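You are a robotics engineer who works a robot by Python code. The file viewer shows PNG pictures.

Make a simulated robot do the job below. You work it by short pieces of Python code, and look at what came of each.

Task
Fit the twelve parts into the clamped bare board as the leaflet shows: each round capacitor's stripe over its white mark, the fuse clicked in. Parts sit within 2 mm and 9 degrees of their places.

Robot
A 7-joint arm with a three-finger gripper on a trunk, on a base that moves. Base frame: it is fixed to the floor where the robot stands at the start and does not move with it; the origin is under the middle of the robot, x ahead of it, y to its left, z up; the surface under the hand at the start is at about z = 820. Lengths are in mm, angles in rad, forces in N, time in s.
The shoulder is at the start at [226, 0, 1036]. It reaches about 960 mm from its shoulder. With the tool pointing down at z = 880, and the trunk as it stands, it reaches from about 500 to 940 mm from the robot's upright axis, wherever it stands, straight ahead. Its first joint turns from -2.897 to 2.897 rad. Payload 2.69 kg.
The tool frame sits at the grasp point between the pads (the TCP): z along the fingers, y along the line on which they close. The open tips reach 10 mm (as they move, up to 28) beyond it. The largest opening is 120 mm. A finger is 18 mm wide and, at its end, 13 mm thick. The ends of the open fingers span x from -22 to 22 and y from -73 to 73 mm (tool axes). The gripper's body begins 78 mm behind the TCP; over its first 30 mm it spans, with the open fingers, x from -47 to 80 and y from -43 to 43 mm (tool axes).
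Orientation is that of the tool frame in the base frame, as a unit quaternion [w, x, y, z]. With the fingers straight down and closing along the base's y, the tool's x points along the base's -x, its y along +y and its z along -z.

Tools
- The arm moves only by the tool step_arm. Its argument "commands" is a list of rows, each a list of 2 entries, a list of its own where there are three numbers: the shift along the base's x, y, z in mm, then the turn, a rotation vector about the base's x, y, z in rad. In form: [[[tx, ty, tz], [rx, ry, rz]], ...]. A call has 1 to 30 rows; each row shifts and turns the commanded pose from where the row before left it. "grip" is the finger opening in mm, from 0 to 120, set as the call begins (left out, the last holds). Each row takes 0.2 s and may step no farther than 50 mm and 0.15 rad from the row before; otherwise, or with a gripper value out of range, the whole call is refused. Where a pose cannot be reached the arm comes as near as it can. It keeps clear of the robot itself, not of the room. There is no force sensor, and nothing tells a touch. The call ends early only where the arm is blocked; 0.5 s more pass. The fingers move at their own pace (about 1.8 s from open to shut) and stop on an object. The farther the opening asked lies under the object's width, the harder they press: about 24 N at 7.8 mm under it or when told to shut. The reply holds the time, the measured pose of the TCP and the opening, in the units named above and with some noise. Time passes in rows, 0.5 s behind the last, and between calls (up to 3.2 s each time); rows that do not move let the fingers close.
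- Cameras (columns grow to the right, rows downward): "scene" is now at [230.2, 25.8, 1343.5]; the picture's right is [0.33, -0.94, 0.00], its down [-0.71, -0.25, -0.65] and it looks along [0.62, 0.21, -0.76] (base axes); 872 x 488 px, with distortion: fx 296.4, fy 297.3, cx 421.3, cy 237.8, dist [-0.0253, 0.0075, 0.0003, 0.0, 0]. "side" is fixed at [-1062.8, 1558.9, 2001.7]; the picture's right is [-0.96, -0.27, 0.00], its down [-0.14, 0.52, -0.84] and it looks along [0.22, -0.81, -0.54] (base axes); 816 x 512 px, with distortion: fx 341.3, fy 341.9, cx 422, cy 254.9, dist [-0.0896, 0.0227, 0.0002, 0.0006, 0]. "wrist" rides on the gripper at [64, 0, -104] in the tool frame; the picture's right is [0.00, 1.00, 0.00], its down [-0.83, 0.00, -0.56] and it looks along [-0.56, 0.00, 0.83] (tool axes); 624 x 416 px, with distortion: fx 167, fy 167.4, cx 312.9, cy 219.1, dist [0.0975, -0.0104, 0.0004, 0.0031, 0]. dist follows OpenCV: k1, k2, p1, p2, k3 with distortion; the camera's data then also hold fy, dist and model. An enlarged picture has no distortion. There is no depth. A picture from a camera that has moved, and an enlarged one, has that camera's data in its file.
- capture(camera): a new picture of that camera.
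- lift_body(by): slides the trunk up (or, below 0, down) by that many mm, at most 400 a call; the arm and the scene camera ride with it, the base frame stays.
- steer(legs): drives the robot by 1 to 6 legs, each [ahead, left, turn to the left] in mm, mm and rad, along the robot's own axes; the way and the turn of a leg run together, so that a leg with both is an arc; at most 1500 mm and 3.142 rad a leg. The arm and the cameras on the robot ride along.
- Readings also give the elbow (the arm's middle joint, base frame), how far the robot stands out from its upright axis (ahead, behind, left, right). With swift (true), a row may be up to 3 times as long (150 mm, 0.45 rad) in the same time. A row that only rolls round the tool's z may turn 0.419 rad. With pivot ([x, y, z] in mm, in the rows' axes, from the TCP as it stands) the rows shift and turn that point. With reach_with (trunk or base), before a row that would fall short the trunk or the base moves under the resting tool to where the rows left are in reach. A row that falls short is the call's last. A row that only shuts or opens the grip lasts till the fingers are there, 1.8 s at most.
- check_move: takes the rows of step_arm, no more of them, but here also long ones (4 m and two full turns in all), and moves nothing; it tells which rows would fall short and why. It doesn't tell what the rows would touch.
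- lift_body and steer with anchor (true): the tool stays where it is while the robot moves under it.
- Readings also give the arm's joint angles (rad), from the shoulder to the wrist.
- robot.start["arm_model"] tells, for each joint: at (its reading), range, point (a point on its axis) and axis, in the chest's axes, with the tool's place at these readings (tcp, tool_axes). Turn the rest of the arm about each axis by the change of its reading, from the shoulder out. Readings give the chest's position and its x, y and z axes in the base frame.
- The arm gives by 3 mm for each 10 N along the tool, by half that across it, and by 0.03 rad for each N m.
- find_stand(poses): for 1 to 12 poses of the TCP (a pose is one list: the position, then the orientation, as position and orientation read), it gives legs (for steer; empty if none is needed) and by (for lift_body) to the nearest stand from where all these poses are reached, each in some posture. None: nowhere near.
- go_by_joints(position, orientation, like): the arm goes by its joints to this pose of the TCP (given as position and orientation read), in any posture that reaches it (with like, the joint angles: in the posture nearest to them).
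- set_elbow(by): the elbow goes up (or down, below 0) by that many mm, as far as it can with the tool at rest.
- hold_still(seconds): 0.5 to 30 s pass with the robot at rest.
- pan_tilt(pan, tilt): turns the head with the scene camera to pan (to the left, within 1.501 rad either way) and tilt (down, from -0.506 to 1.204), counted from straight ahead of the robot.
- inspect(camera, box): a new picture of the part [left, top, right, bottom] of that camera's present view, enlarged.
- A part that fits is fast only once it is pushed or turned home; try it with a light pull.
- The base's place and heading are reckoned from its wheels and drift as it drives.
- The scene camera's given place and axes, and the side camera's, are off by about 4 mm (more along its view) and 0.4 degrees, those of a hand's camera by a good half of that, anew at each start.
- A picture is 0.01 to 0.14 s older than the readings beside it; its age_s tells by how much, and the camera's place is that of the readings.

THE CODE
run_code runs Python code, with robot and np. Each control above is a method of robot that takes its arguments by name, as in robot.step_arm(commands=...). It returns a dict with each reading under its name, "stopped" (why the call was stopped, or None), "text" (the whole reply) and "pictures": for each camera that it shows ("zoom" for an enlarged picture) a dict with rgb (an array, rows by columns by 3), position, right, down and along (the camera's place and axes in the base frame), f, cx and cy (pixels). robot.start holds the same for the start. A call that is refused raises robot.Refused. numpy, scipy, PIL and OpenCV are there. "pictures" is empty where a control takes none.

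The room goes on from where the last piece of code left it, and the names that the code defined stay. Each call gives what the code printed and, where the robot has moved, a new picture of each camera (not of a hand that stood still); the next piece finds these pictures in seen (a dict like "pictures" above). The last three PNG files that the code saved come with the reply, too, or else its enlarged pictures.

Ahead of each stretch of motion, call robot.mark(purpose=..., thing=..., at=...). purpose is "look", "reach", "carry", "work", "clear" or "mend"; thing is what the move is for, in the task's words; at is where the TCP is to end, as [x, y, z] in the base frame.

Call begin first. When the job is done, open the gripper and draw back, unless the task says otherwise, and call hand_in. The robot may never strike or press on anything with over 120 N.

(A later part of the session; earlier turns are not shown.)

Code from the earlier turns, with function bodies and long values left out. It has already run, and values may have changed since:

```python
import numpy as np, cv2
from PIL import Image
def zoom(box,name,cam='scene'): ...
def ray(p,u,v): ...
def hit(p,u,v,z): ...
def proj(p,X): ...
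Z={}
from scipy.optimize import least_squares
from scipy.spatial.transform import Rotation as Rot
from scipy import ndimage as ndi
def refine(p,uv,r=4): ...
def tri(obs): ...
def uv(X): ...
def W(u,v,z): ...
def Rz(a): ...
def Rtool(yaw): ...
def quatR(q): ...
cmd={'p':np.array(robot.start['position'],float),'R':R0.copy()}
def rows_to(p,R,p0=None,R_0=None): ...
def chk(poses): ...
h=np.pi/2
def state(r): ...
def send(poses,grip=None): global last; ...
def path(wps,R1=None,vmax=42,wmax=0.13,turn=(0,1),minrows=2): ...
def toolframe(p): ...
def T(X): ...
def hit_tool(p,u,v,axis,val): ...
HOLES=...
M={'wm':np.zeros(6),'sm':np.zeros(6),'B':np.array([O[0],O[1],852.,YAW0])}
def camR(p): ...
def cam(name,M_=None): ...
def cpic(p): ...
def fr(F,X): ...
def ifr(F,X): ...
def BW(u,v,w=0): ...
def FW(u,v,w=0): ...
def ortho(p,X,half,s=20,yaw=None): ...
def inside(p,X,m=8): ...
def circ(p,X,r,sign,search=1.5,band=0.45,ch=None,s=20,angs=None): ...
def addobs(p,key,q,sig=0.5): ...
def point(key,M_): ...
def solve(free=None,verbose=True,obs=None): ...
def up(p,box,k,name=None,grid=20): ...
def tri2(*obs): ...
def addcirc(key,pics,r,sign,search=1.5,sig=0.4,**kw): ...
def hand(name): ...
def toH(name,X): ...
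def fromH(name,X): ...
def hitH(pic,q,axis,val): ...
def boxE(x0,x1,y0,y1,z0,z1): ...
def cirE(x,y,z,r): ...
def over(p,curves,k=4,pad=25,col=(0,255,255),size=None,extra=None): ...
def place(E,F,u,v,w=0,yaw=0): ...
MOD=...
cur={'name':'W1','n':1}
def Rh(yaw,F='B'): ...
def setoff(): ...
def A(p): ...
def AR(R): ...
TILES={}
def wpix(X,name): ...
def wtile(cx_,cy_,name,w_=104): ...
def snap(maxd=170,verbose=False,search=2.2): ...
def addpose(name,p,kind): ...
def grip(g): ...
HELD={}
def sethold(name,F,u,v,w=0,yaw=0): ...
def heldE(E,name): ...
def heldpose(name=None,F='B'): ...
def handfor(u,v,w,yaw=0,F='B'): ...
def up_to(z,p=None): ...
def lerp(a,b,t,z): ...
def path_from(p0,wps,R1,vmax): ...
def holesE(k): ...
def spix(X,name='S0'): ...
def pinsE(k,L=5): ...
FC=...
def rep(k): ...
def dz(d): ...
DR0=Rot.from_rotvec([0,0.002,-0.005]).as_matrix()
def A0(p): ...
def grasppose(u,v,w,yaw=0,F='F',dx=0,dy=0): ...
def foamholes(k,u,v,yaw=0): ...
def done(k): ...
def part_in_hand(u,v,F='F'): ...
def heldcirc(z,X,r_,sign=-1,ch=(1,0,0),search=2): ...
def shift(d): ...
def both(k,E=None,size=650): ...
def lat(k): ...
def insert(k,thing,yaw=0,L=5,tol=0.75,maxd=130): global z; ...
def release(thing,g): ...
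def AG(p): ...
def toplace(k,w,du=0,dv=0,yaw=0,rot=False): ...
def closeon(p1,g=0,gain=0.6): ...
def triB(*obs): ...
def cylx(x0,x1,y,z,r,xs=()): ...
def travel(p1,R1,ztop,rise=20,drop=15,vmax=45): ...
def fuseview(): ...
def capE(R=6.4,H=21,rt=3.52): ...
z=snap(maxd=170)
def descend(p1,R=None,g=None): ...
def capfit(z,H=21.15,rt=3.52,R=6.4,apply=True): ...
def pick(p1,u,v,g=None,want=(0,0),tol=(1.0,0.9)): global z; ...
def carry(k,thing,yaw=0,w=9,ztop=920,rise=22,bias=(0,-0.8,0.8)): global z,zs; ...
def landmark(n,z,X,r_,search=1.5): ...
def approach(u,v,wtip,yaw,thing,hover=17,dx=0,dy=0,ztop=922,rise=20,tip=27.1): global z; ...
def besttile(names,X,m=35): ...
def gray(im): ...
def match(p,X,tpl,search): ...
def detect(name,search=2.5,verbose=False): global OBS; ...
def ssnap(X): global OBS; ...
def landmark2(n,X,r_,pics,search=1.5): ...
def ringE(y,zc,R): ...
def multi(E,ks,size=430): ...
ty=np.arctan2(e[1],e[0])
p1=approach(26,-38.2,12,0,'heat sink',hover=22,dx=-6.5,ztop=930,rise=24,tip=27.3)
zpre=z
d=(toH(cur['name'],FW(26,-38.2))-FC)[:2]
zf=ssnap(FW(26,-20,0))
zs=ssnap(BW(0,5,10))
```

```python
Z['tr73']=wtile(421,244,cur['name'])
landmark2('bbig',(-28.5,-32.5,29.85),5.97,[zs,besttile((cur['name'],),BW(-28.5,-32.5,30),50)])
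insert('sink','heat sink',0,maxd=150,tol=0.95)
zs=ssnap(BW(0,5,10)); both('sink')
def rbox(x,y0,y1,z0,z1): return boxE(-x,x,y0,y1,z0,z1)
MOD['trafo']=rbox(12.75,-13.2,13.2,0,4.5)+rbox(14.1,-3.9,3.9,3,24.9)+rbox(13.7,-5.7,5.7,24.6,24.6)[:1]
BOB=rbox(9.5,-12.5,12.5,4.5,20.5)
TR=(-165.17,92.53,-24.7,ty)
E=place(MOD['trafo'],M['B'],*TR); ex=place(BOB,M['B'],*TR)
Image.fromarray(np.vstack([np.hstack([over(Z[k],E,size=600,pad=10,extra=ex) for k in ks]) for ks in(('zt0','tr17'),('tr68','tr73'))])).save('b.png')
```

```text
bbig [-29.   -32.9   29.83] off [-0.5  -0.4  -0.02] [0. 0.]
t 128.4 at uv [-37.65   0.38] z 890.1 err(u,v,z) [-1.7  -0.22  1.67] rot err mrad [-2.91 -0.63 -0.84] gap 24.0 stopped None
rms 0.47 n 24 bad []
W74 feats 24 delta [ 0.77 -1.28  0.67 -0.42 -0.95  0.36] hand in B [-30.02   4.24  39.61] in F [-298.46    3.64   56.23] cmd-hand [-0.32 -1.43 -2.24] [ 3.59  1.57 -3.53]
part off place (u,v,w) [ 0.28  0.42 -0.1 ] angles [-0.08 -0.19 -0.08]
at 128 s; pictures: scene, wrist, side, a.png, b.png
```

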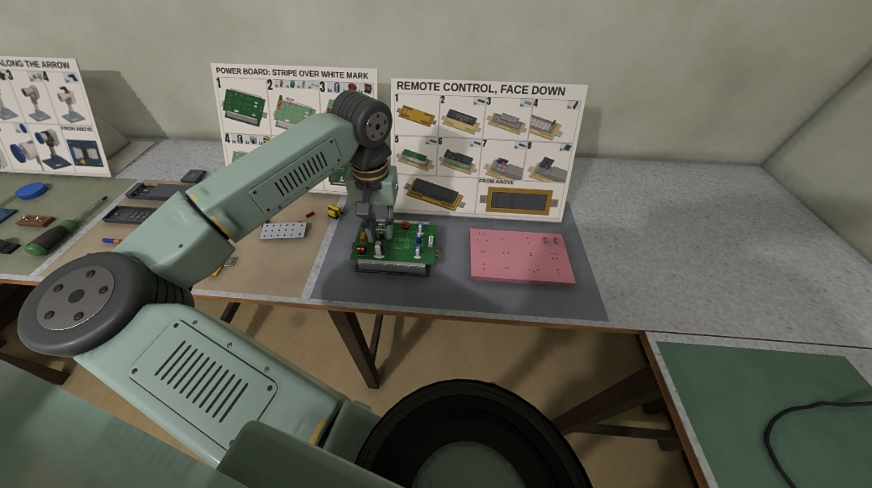

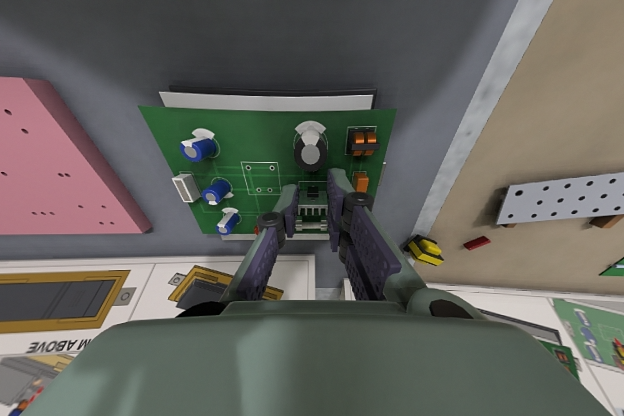

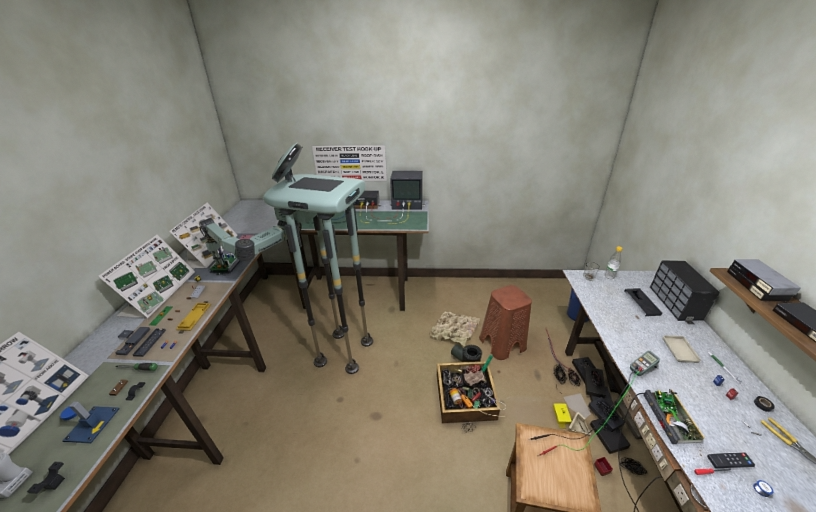

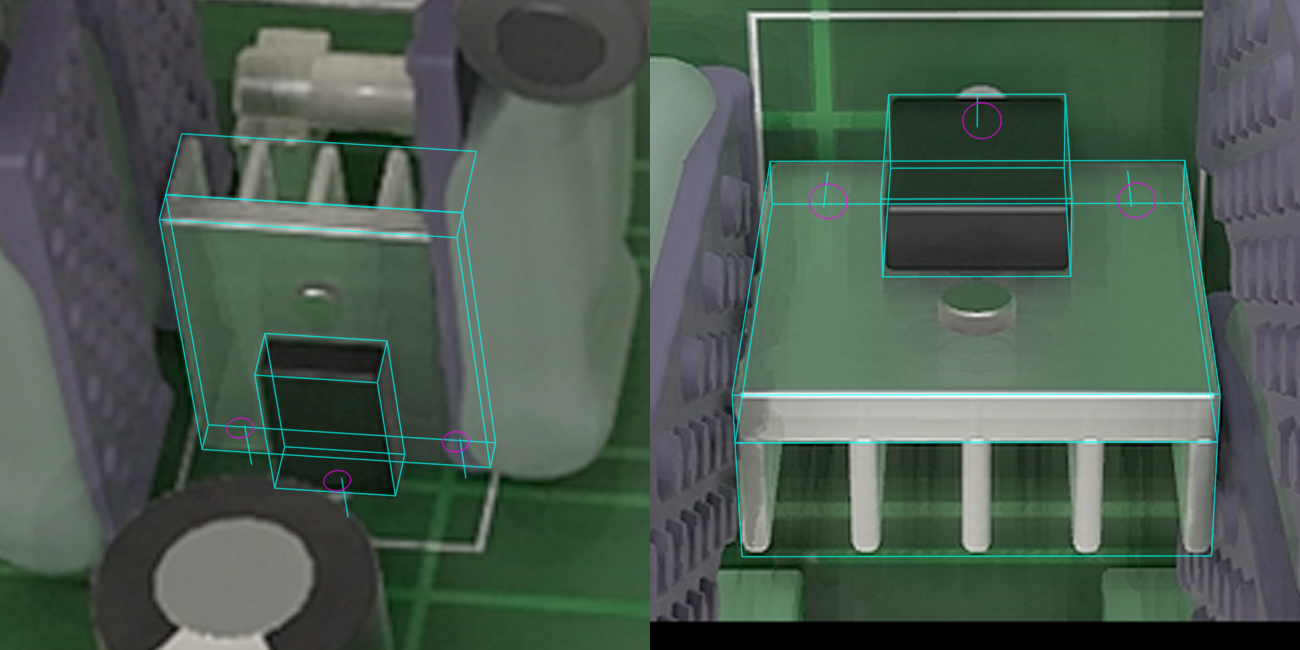

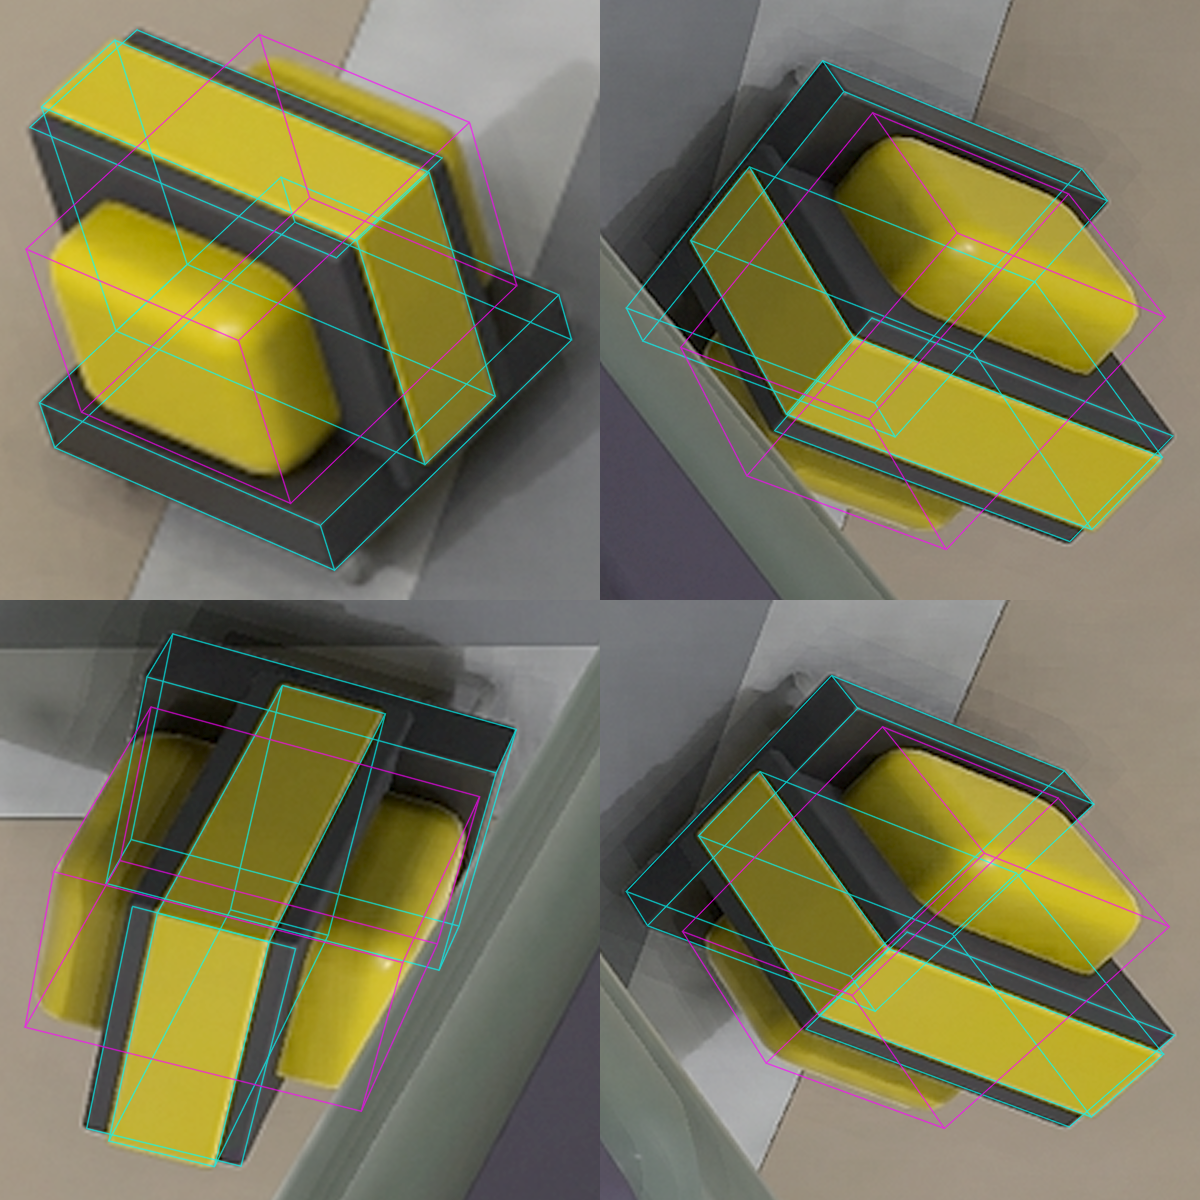

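```python
done('sink')
print('red bar',ifr(M['B'],hit(cpic(Z['zt0']),188,292,M['B'][2]-30)),'leaflet',ifr(M['B'],hit(cpic(Z['zt0']),450,40,M['B'][2]-30)))
release('heat sink',35)
p1,R1=grasppose(TR[0],TR[1],TR[2]+7+27.3,TR[3]+h,'B')
robot.mark(purpose='reach',thing='transformer',at=p1.tolist())
r=send(travel(A0(p1)+[0.5,-0.8,24],DR0@R1,926,rise=26,drop=16))
z=snap(maxd=230)
print(toH(cur['name'],BW(*TR[:3]))-FC, np.degrees(Rot.from_matrix(hand(cur['name'])[1]@R1.T).as_rotvec()))
zs=ssnap(BW(-110,60,0))
Image.fromarray(np.hstack([over(zs,E,size=650,pad=40,extra=ex),over(z,E,size=650,pad=30,extra=ex)])).save('a.png')
```

```text
red bar [-221.63   95.61  -30.  ] leaflet [-189.39  177.65  -30.  ]
t 129.2 at uv [-38.18   1.55] z 888.6 err(u,v,z) [-2.22  0.95 -0.83] rot err mrad [-2.91 -0.63 -0.84] gap 35.4 stopped None
t 132.3 at uv [-173.76   92.03] z 882.7 err(u,v,z) [-2.44  2.15 -0.36] rot err mrad [-2.83 -1.77 -2.71] gap 35.4 stopped None
W75 feats 0 delta [0. 0. 0. 0. 0. 0.] hand in B [-166.37   94.73   32.18] in F [-434.85   94.08   48.8 ] cmd-hand [-0.82 -2.83 -0.18] [ 0.98  2.44 -0.96]
[ 1.58  1.1  56.88] [-0.06 -0.03 -0.23]
at 132 s; pictures: scene, wrist, side, a.png
```

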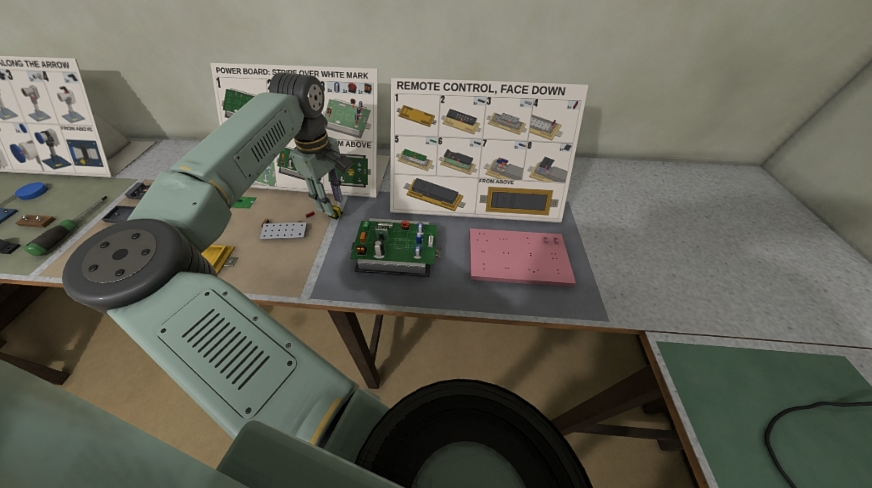

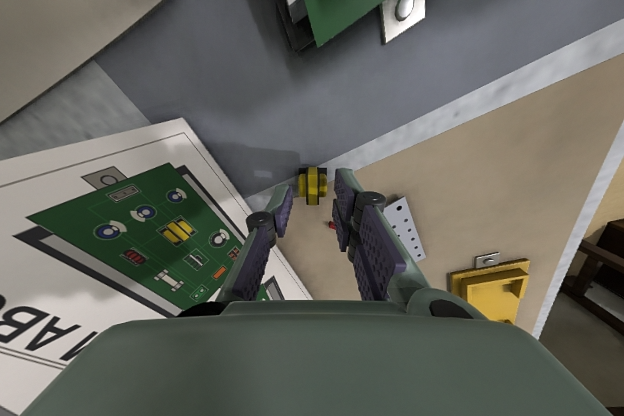

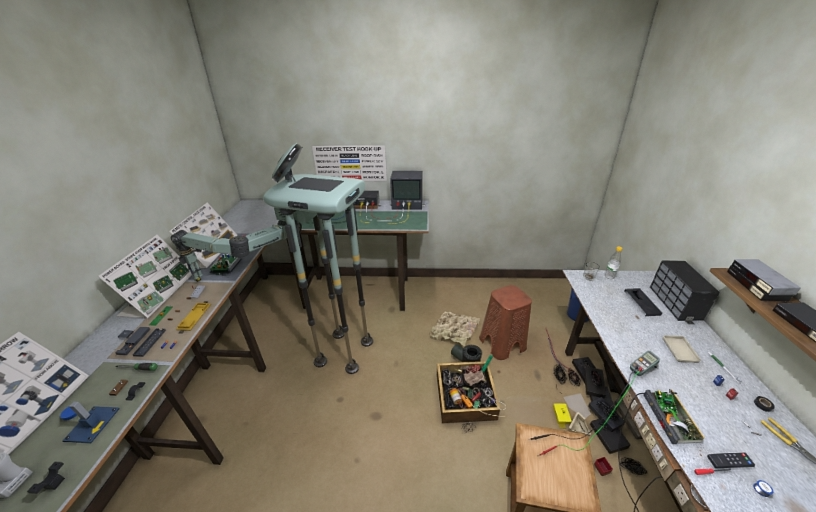

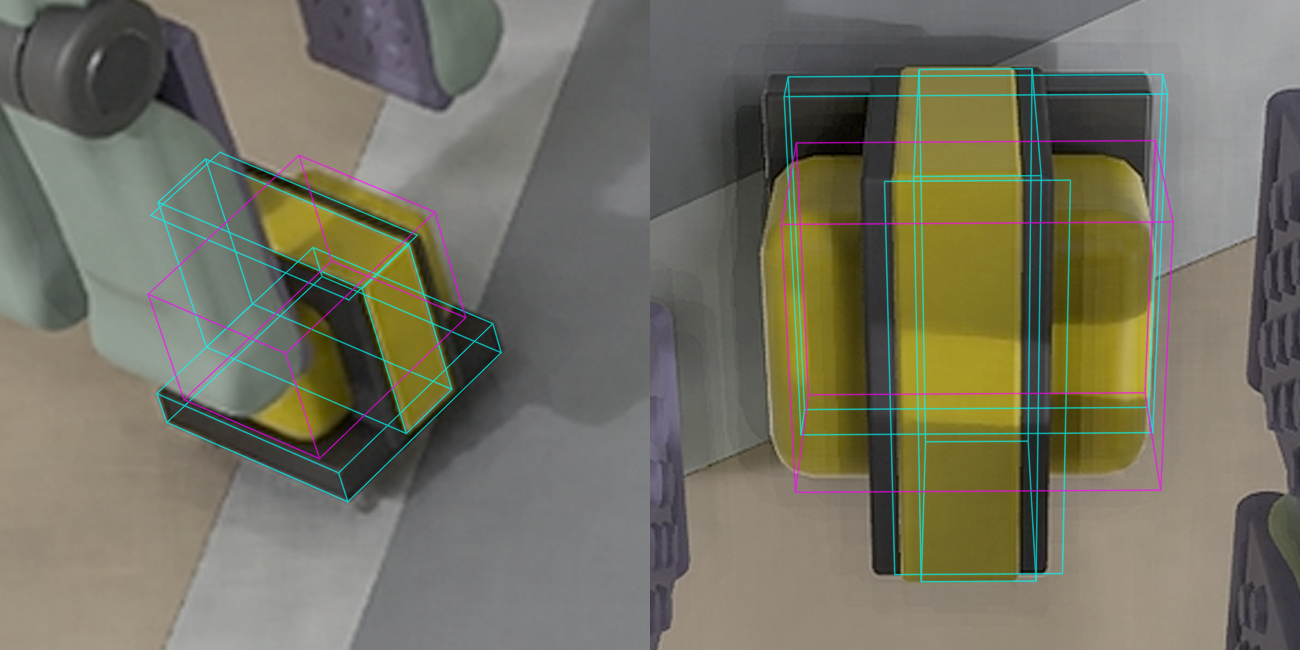

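```python
TED=[((-13,s*3.9,24.9),(13,s*3.9,24.9)) for s in(1,-1)]+[((14.1,s*3.9,4.5),(14.1,s*3.9,23.5)) for s in(1,-1)]+[((-14.1,-3,24.9),(-14.1,3,24.9)),((14.1,-3,3),(14.1,3,3))]+[((12.75,s*7,0),(12.75,s*12,0)) for s in(1,-1)]
def edgefit(z,edges,sig=(3,3,1.0,0.3,0.3,3),wins=(12,4,2.5)):
    p0=HELD['p'].copy(); R_0=HELD['R'].copy(); x=np.zeros(6); c=cpic(z); hp,hR=hand(z['pose']); im=z['rgb'].astype(float)
    def pr(P,x): return proj(c,hp+(P@(Rot.from_rotvec(np.radians(x[3:])).as_matrix()@R_0).T+p0+x[:3])@hR.T)
    for wn in wins:
        Ps=[];Ns=[];Qs=[];Is=[]
        for i,(a,b) in enumerate(edges):
            P=np.linspace(a,b,9); q=pr(P,x); t=q[-1]-q[0]; t/=np.linalg.norm(t); n=np.array([-t[1],t[0]]); s=np.arange(-wn-2,wn+2.01,0.25)
            for Pk,qk in zip(P,q):
                pts=qk+s[:,None,None]*n+np.arange(-2,3)[None,:,None]*t
                pf=np.stack([ndi.map_coordinates(im[...,ch],[pts[...,1],pts[...,0]],order=1).mean(1) for ch in range(3)],1)
                sgl=pf[:,0]-pf[:,2] if abs(a[2])>1 else pf.mean(1)
                g=np.abs(ndi.gaussian_filter1d(sgl,3,order=1)); g[np.abs(s)>wn]=0
                Ps.append(Pk);Ns.append(n);Qs.append(qk+s[g.argmax()]*n);Is.append(i)
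        Ps,Ns,Qs,Is=map(np.array,(Ps,Ns,Qs,Is))
        o=least_squares(lambda x:np.r_[((pr(Ps,x)-Qs)*Ns).sum(1)/1.5,x/np.array(sig)],x,loss='soft_l1'); x=o.x
    print('moved',x,'edge residual px',[round(float(np.median(o.fun[:len(Is)][Is==i])*1.5),1) for i in range(len(edges))])
    HELD['p']=p0+x[:3]; HELD['R']=Rot.from_rotvec(np.radians(x[3:])).as_matrix()@R_0
    print('part from finger centre',HELD['p']-FC,Rot.from_matrix(HELD['R']).as_euler('xyz',degrees=True))
sethold(cur['name'],M['B'],*TR); edgefit(z,TED)
Image.fromarray(over(z,heldE(MOD['trafo'],cur['name']),size=750,pad=20)).save('a.png')
```

```text
held [ 1.94  1.55 56.88] [179.97  -0.05  -0.23]
moved [ 0.33 -1.2  -0.59 -0.03  0.09  0.08] edge residual px [0.3, -0.2, 0.2, -0.3, 0.0, 0.2, -0.0, 0.3]
part from finger centre [ 1.91 -0.1  56.29] [179.93   0.04  -0.16]
at 132 s; pictures: a.png
```

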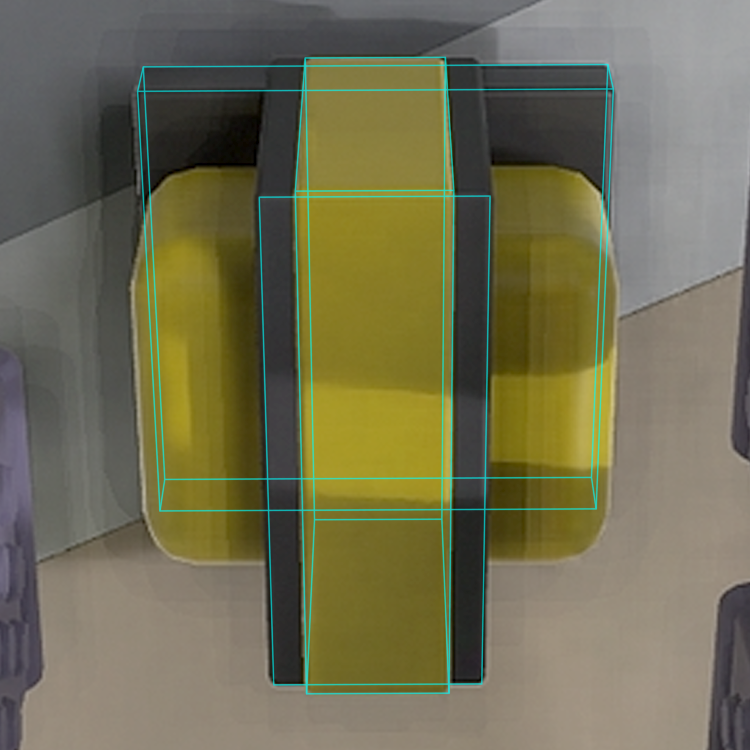

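```python
def handsnap():
    cur['n']+=1; name='W%d'%cur['n']
    z=zoom([261,150,365,219],None,'wrist'); z['pose']=name; addpose(name,z,'w'); cur['name']=name; TILES[name]=[z]; setoff(); return z
hp,hR=hand(cur['name']); Xp=hp+hR@HELD['p']; Rp=hR@HELD['R']
GAIN=0.7
descend(Xp-hR@(FC+[0,0,34.5]))
z=handsnap(); hp,hR=hand(cur['name']); HELD['p']=(Xp-hp)@hR; HELD['R']=hR.T@Rp; edgefit(z,TED,wins=(16,4,2.5))
d=HELD['p']-FC
if abs(d[0])<1.4 and abs(d[1])<1.5 and 32.8<d[2]<36.5:
    grip(0); z=handsnap(); edgefit(z,TED[:6],sig=(2,2,.3,1,1,3))
Image.fromarray(over(z,heldE(MOD['trafo'],cur['name']),size=750,pad=30)).save('a.png')
```

```text
t 133.4 at uv [-172.32   90.  ] z 862.4 err(u,v,z) [-2.26  0.6   1.13] rot err mrad [-2.83 -1.77 -2.71] gap 35.4 stopped None
moved [ 0.15 -0.08  0.88  0.08 -0.03  0.03] edge residual px [0.2, -0.3, -0.0, -0.0, -0.3, 0.2, -0.0, 0.0]
part from finger centre [ 0.07 -0.06 35.74] [179.92  -0.    -0.21]
t 134.2 at uv [-172.22   89.98] z 862.4 err(u,v,z) [-2.16  0.58  1.13] rot err mrad [-2.83 -1.77 -2.71] gap 25.9 stopped None
moved [-0.23 -0.03  0.08  0.11 -0.64  0.34] edge residual px [0.2, -0.3, -0.0, -0.0, -0.2, 0.2]
part from finger centre [-0.16 -0.09 35.83] [-179.97   -0.64    0.14]
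at 134 s; pictures: scene, wrist, side, a.png
```

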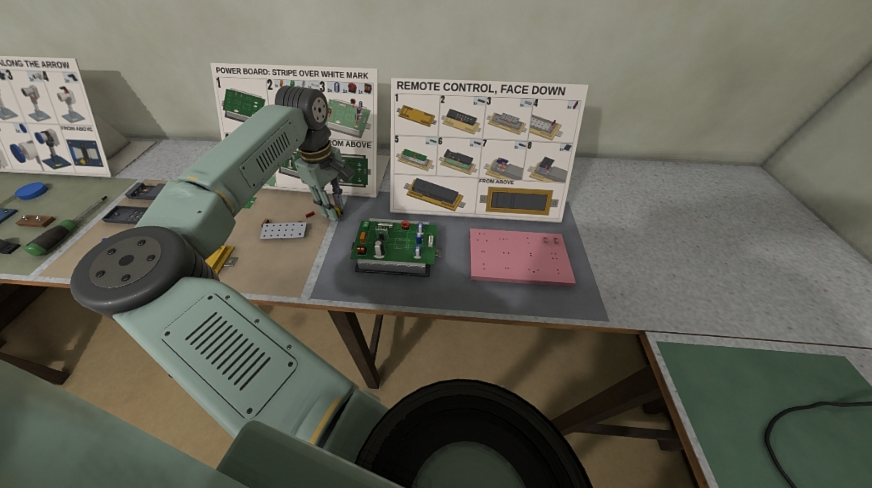

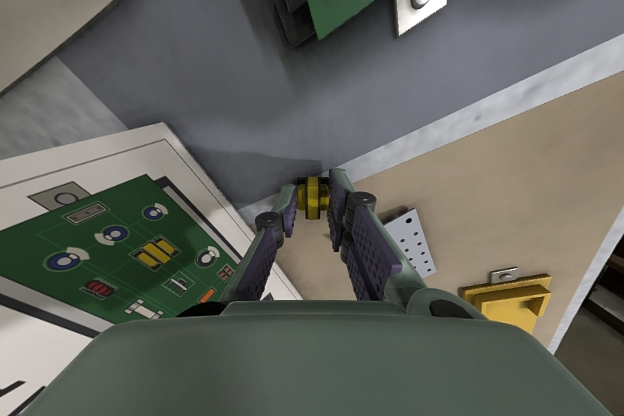

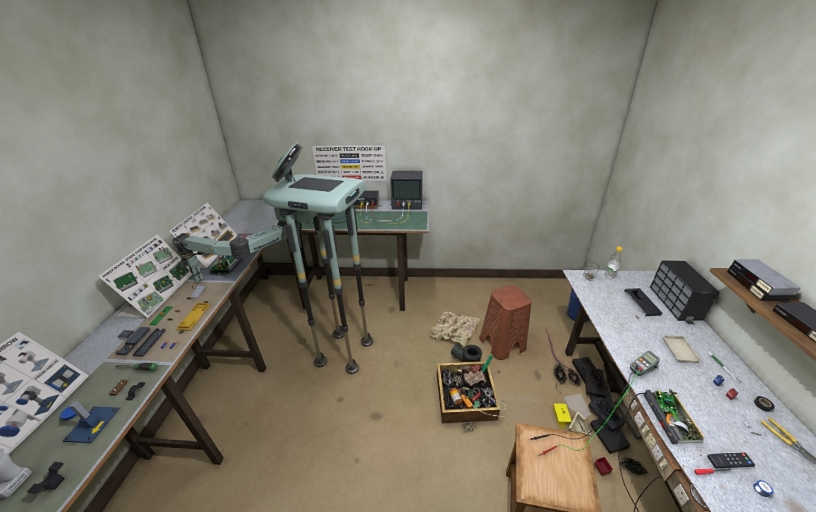

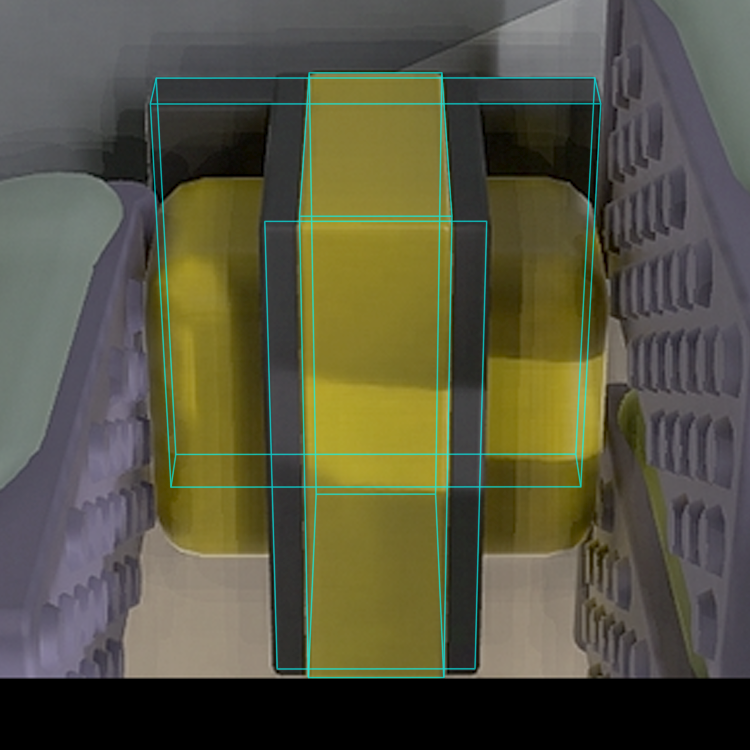

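```python
HELD['R']=np.diag([1.,-1,-1]); HELD['p']=FC+[0.05,-0.08,35.74]
z=wtile(313,197,cur['name']); edgefit(z,TED,sig=(2,2,.4,1,1,3))
p1,R1=handfor(*M['g_trafo'],9.5,0)
robot.mark(purpose='carry',thing='transformer',at=handfor(*M['g_trafo'],0,0)[0].tolist())
r=send(travel(A0(p1)+[0.6,-0.6,1.0],DR0@R1,940,rise=52,drop=25))
snap(maxd=170); z=wtile(313,193,cur['name']); edgefit(z,TED[:6],sig=(2,2,.3,1,1,3)); rep('trafo')
zs=ssnap(BW(0,5,10)); both('trafo',size=700)
```

```text
moved [ 0.17 -0.   -0.55  0.    0.78  0.08] edge residual px [0.3, -0.2, -0.0, -0.0, 0.2, -0.2, 0.0, -0.0]
part from finger centre [ 0.22 -0.08 35.19] [-180.      0.78    0.08]
t 137.0 at uv [ 8.01 -6.35] z 895.3 err(u,v,z) [-0.48  1.35  0.15] rot err mrad [-1.65 -6.78 -0.93] gap 25.9 stopped None
rms 0.44 n 13 bad []
W78 feats 13 delta [ 1.19 -0.14 -0.15  0.66  1.26 -0.66] hand in B [12.8  -3.67 44.48] in F [-255.64   -4.25   61.09] cmd-hand [-0.41 -3.11 -0.38] [ 0.23  6.32 -1.86]
moved [ 0.02 -0.02 -0.03  0.02  0.14 -0.05] edge residual px [-0.0, -0.3, 0.0, -0.2, 0.0, -0.0]
part from finger centre [ 0.25 -0.1  35.16] [-179.98    0.93    0.03]
part off place (u,v,w) [-1.52  1.62  9.32] angles [ 0.26 -0.22 -0.13]
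at 137 s; pictures: scene, wrist, side, a.png
```

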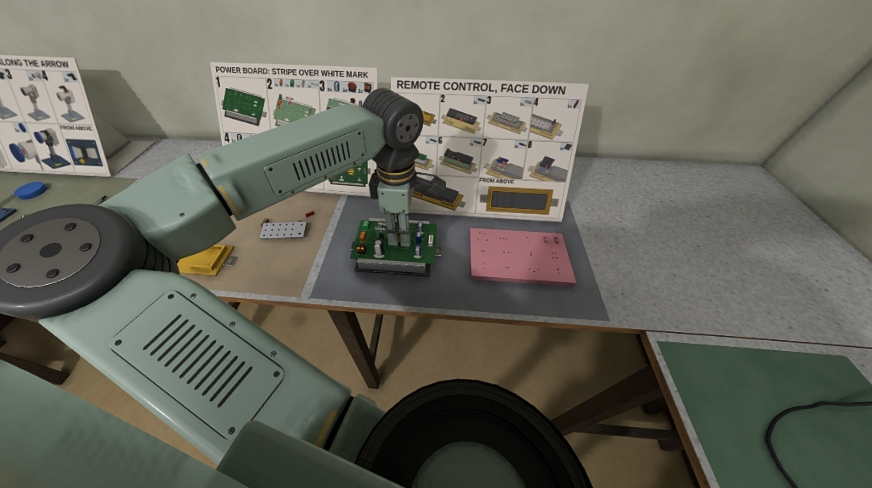

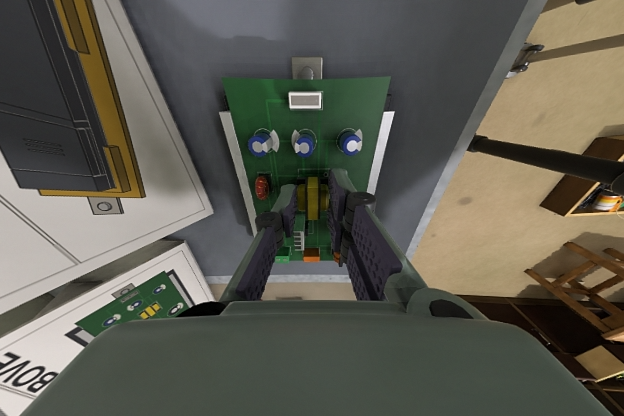

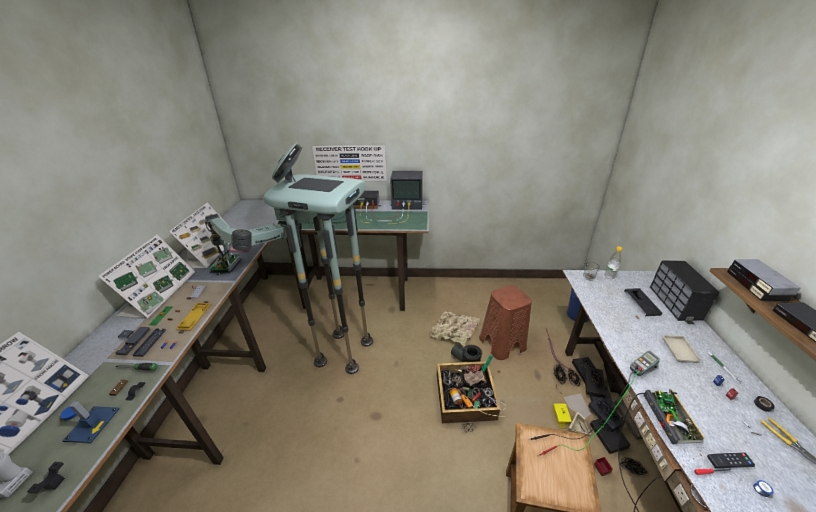

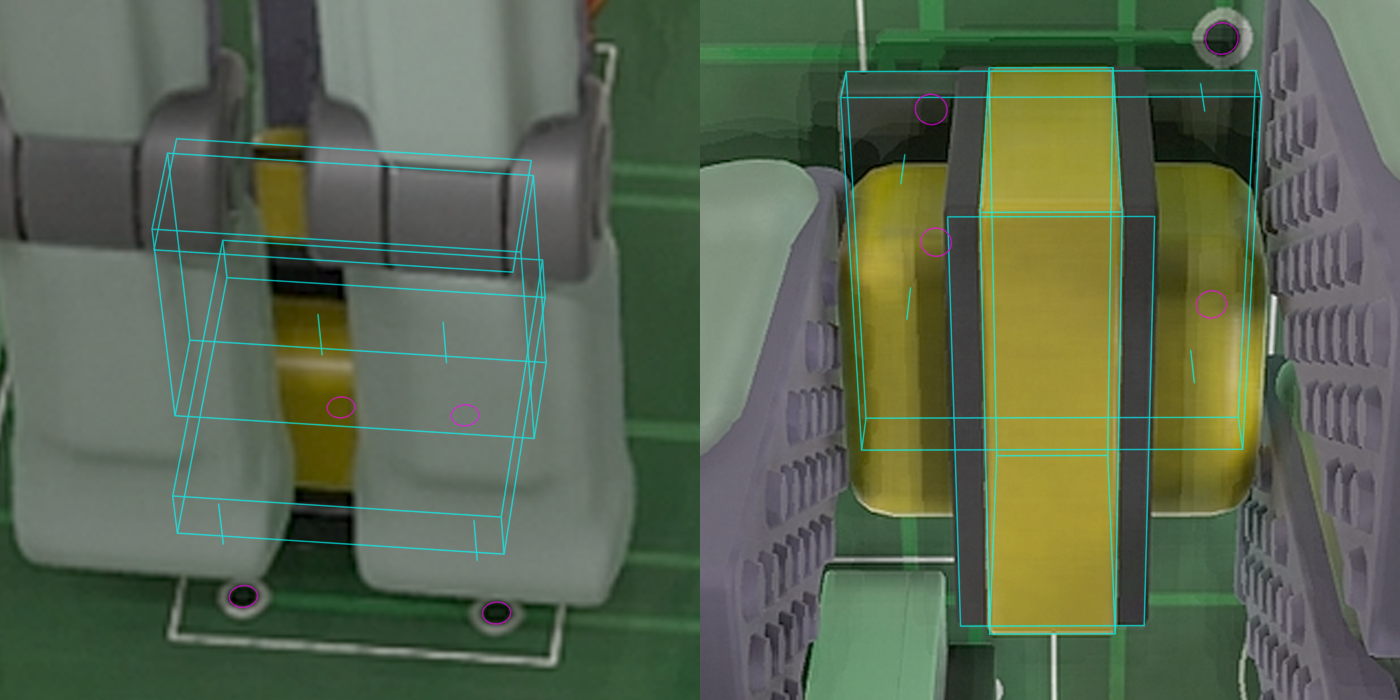

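```python
HELD['p']=HELD['p']+[-0.17,0,0.4]
GAIN=0.75
insert('trafo','transformer',0,L=5.4,maxd=170,tol=0.8)
z=wtile(313,193,cur['name']); keepH=dict(HELD); edgefit(z,TED[:6],sig=(2,2,.1,1,1,3)); rep('trafo')
zs=ssnap(BW(0,5,10)); both('trafo',size=700)
```

```text
t 137.5 at uv [ 7.62 -6.66] z 892.3 err(u,v,z) [-2.14  2.25 -0.54] rot err mrad [-1.65 -6.78 -0.93] gap 25.9 stopped None
rms 0.56 n 13 bad []
W79 feats 13 delta [ 0.71  1.08 -0.46  0.23 -0.32  1.61] hand in B [13.83 -4.72 42.24] in F [-254.61   -5.29   58.85] cmd-hand [-0.52 -3.39 -0.46] [ 0.01  6.41 -1.95]
part off place (u,v,w) [-0.67  0.59  6.68] angles [ 0.27 -0.21 -0.13]
t 137.9 at uv [ 8.51 -8.44] z 891.5 err(u,v,z) [-1.77  0.91 -1.26] rot err mrad [-1.65 -6.76 -3.74] gap 25.9 stopped None
rms 0.54 n 13 bad []
W80 feats 13 delta [ 0.35  1.37  0.79 -0.79  1.24 -0.34] hand in B [14.04 -5.72 41.99] in F [-254.4    -6.29   58.6 ] cmd-hand [ 0.1  -3.53 -0.29] [-0.28  6.67 -1.39]
part off place (u,v,w) [-0.47 -0.4   6.43] angles [ 0.29 -0.2  -0.16]
t 138.9 at uv [ 8.66 -7.45] z 891.8 err(u,v,z) [-1.97  1.6   7.47] rot err mrad [-2.87 -8.36 -0.94] gap 25.9 stopped None
rms 0.49 n 13 bad []
W81 feats 13 delta [-0.12  0.34  0.28 -0.93 -1.2   0.18] hand in B [15.09 -6.37 41.12] in F [-253.35   -6.94   57.74] cmd-hand [ 0.84 -2.61 -7.85] [ 2.59  7.98 -1.95]
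part off place (u,v,w) [ 0.69 -1.03  5.56] angles [ 0.32 -0.37 -0.13]
moved [ 0.12  0.01 -0.03 -0.06  0.85  0.02] edge residual px [0.0, -0.2, -0.0, -0.0, 0.3, -0.2]
part from finger centre [ 0.2  -0.09 35.53] [179.96   1.78   0.05]
part off place (u,v,w) [ 0.82 -1.05  5.59] angles [ 0.26 -1.23 -0.15]
at 139 s; pictures: scene, wrist, side, a.png
```

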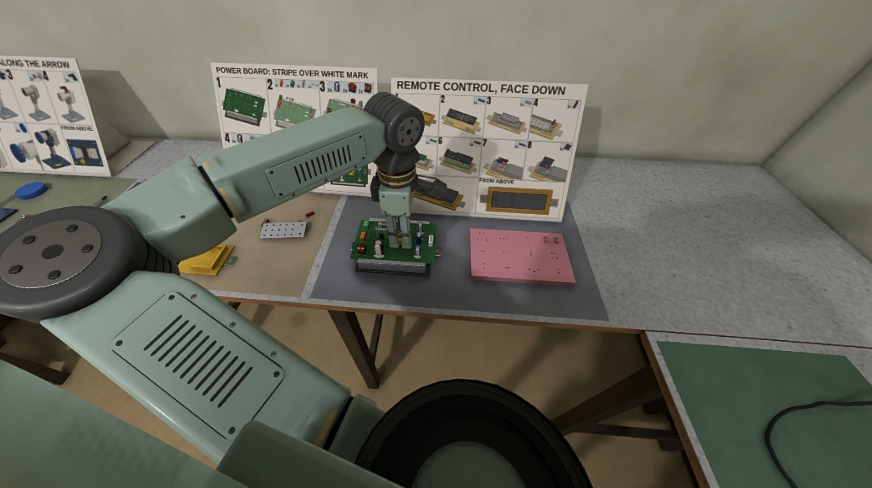

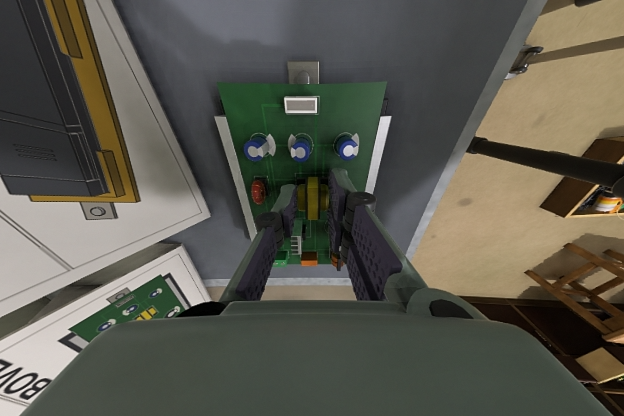

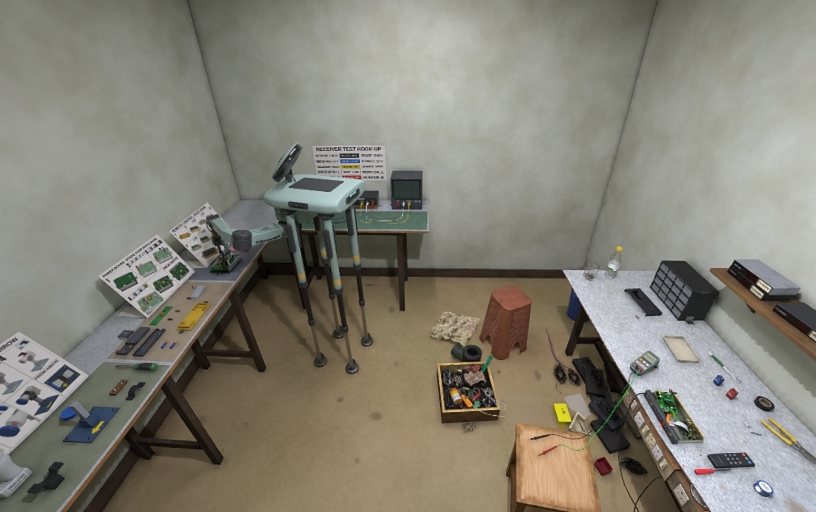

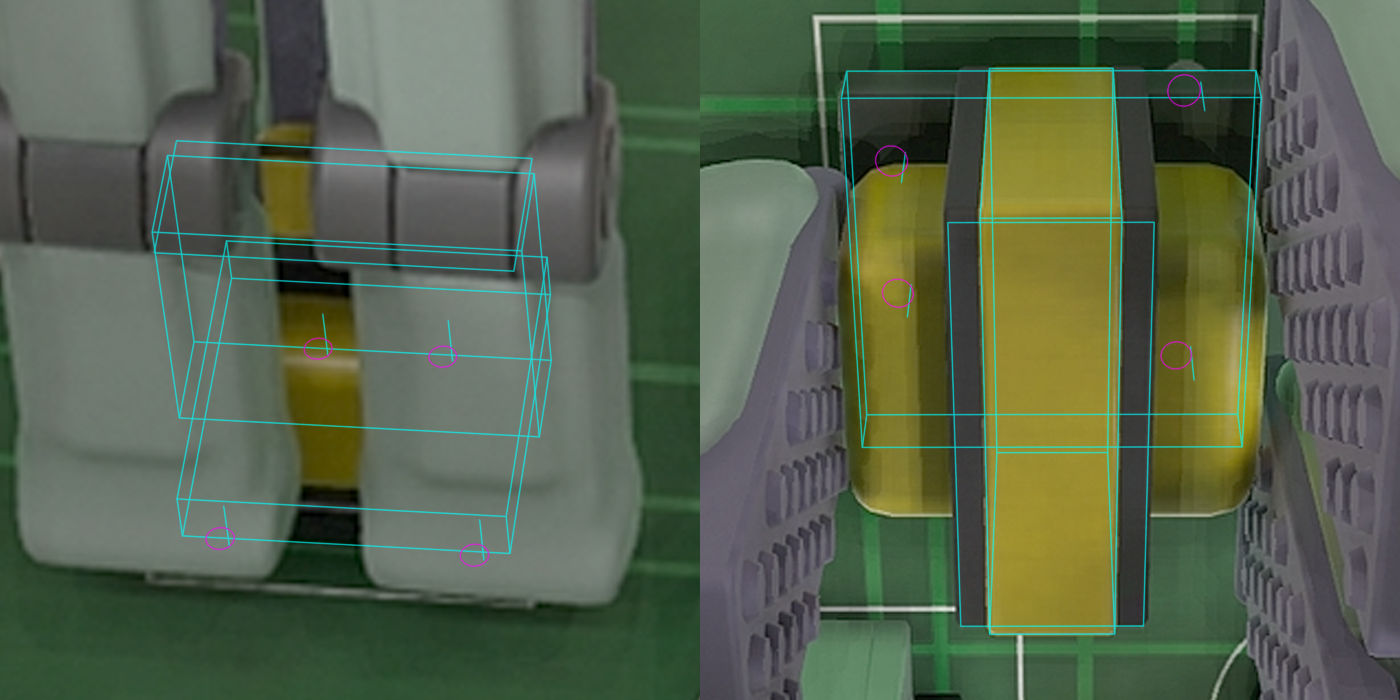

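```python
HELD.update(keepH)
robot.mark(purpose='mend',thing='transformer',at=handfor(*M['g_trafo'],0,0)[0].tolist())
off=heldpose()[0][:2]-M['g_trafo']; corr=Rz(M['B'][3])@[*(-off*0.7),0]
q=cmd['p']+[0,0,8.2]
r=send([dz(5),(q,cmd['R']),(q+corr,cmd['R'])])
z=snap(maxd=170); rep('trafo')
```

```text
t 139.6 at uv [ 9.   -7.74] z 892.8 err(u,v,z) [-1.14  0.59  0.27] rot err mrad [-1.65 -6.76 -3.74] gap 25.9 stopped None
rms 0.49 n 13 bad []
W82 feats 13 delta [ 0.59  1.2   0.2  -2.18 -0.36 -0.96] hand in B [15.13 -5.27 41.97] in F [-253.31   -5.84   58.58] cmd-hand [ 0.35 -2.2  -0.5 ] [-0.04  6.06 -1.53]
part off place (u,v,w) [0.62 0.02 6.41] angles [ 0.25 -0.2  -0.15]
at 140 s; pictures: scene, wrist, side, 719_zoom.png, 720_zoom.png, 721_zoom.png
```

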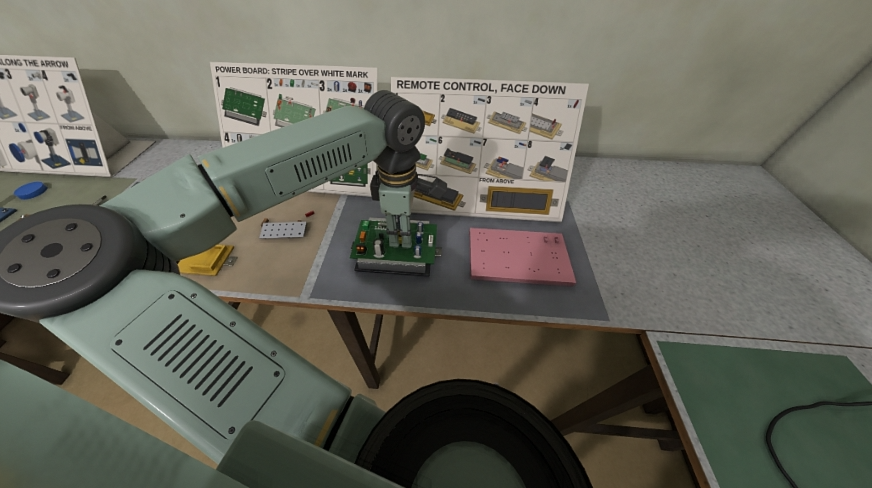

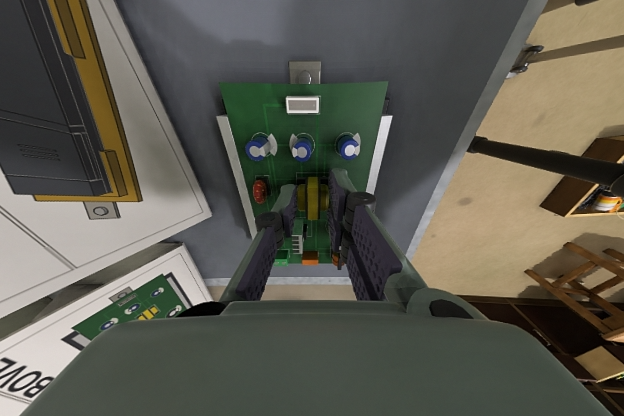

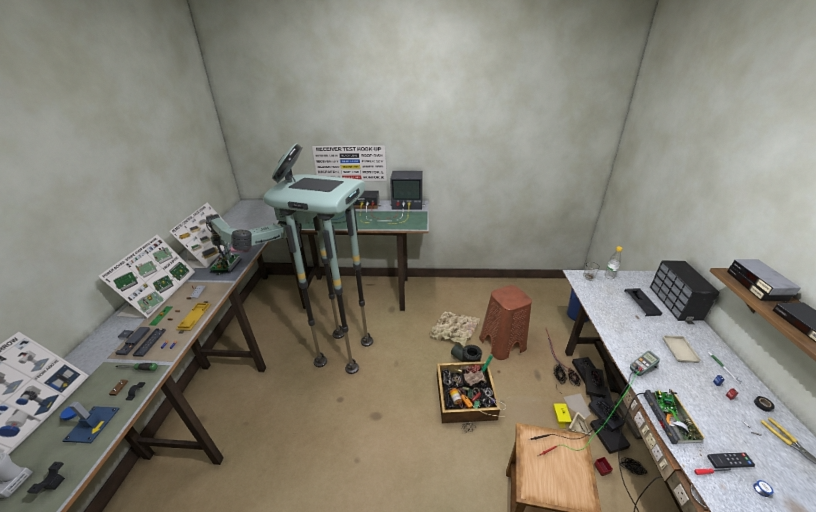

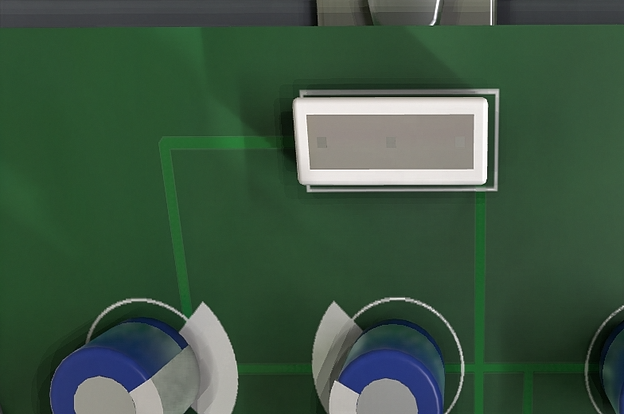

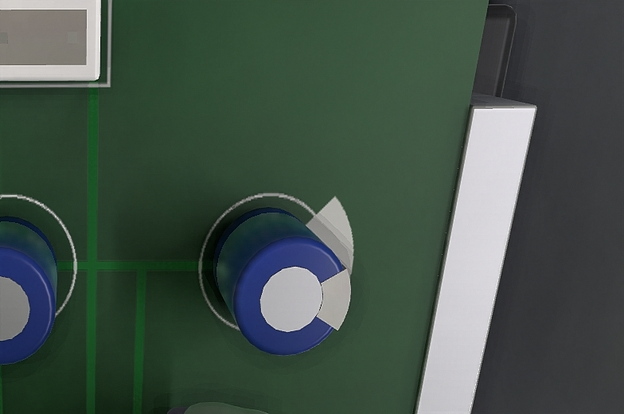

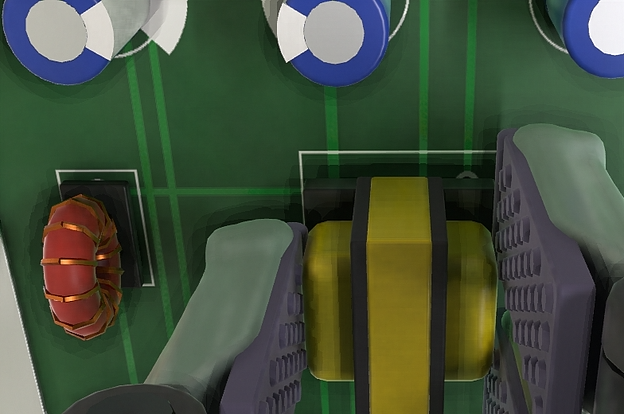

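```python
robot.mark(purpose='work',thing='transformer',at=handfor(*M['g_trafo'],0,0)[0].tolist())
GAIN=0.85
r=send([toplace('trafo',w) for w in (5.8,4.4,3.0)])
z=snap(maxd=170); rep('trafo')
if heldpose()[0][2]<4.3:
    GAIN=0.5
    r=send([toplace('trafo',w) for w in (1.5,-0.3,-2)])
    z=snap(maxd=170); rep('trafo')
z=wtile(313,193,cur['name']); zs=ssnap(BW(0,5,10)); both('trafo',size=700)
```

```text
t 140.5 at uv [ 7.52 -7.88] z 889.7 err(u,v,z) [-2.09  0.48  0.58] rot err mrad [-1.65 -6.76 -3.74] gap 25.9 stopped None
rms 0.49 n 13 bad []
W83 feats 13 delta [-0.05  0.55  1.14 -2.2  -0.22 -0.3 ] hand in B [14.21 -4.94 38.57] in F [-254.23   -5.51   55.18] cmd-hand [ 0.11 -2.67 -0.51] [ 0.74  6.59 -1.43]
part off place (u,v,w) [-0.26  0.36  3.01] angles [ 0.27 -0.25 -0.16]
t 141.3 at uv [ 7.72 -7.1 ] z 885.7 err(u,v,z) [-2.02  1.43  1.59] rot err mrad [-6.05 -5.88 -5.3 ] gap 25.9 stopped None
rms 0.57 n 13 bad []
W84 feats 13 delta [-0.45  0.21 -0.34 -0.49 -2.75 -0.  ] hand in B [14.08 -5.43 35.65] in F [-254.35   -6.01   52.26] cmd-hand [ 0.47 -2.84 -2.6 ] [ 2.94  7.61 -1.17]
part off place (u,v,w) [-0.31 -0.12  0.09] angles [ 0.29 -0.39 -0.17]
at 141 s; pictures: scene, wrist, side, a.png
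```

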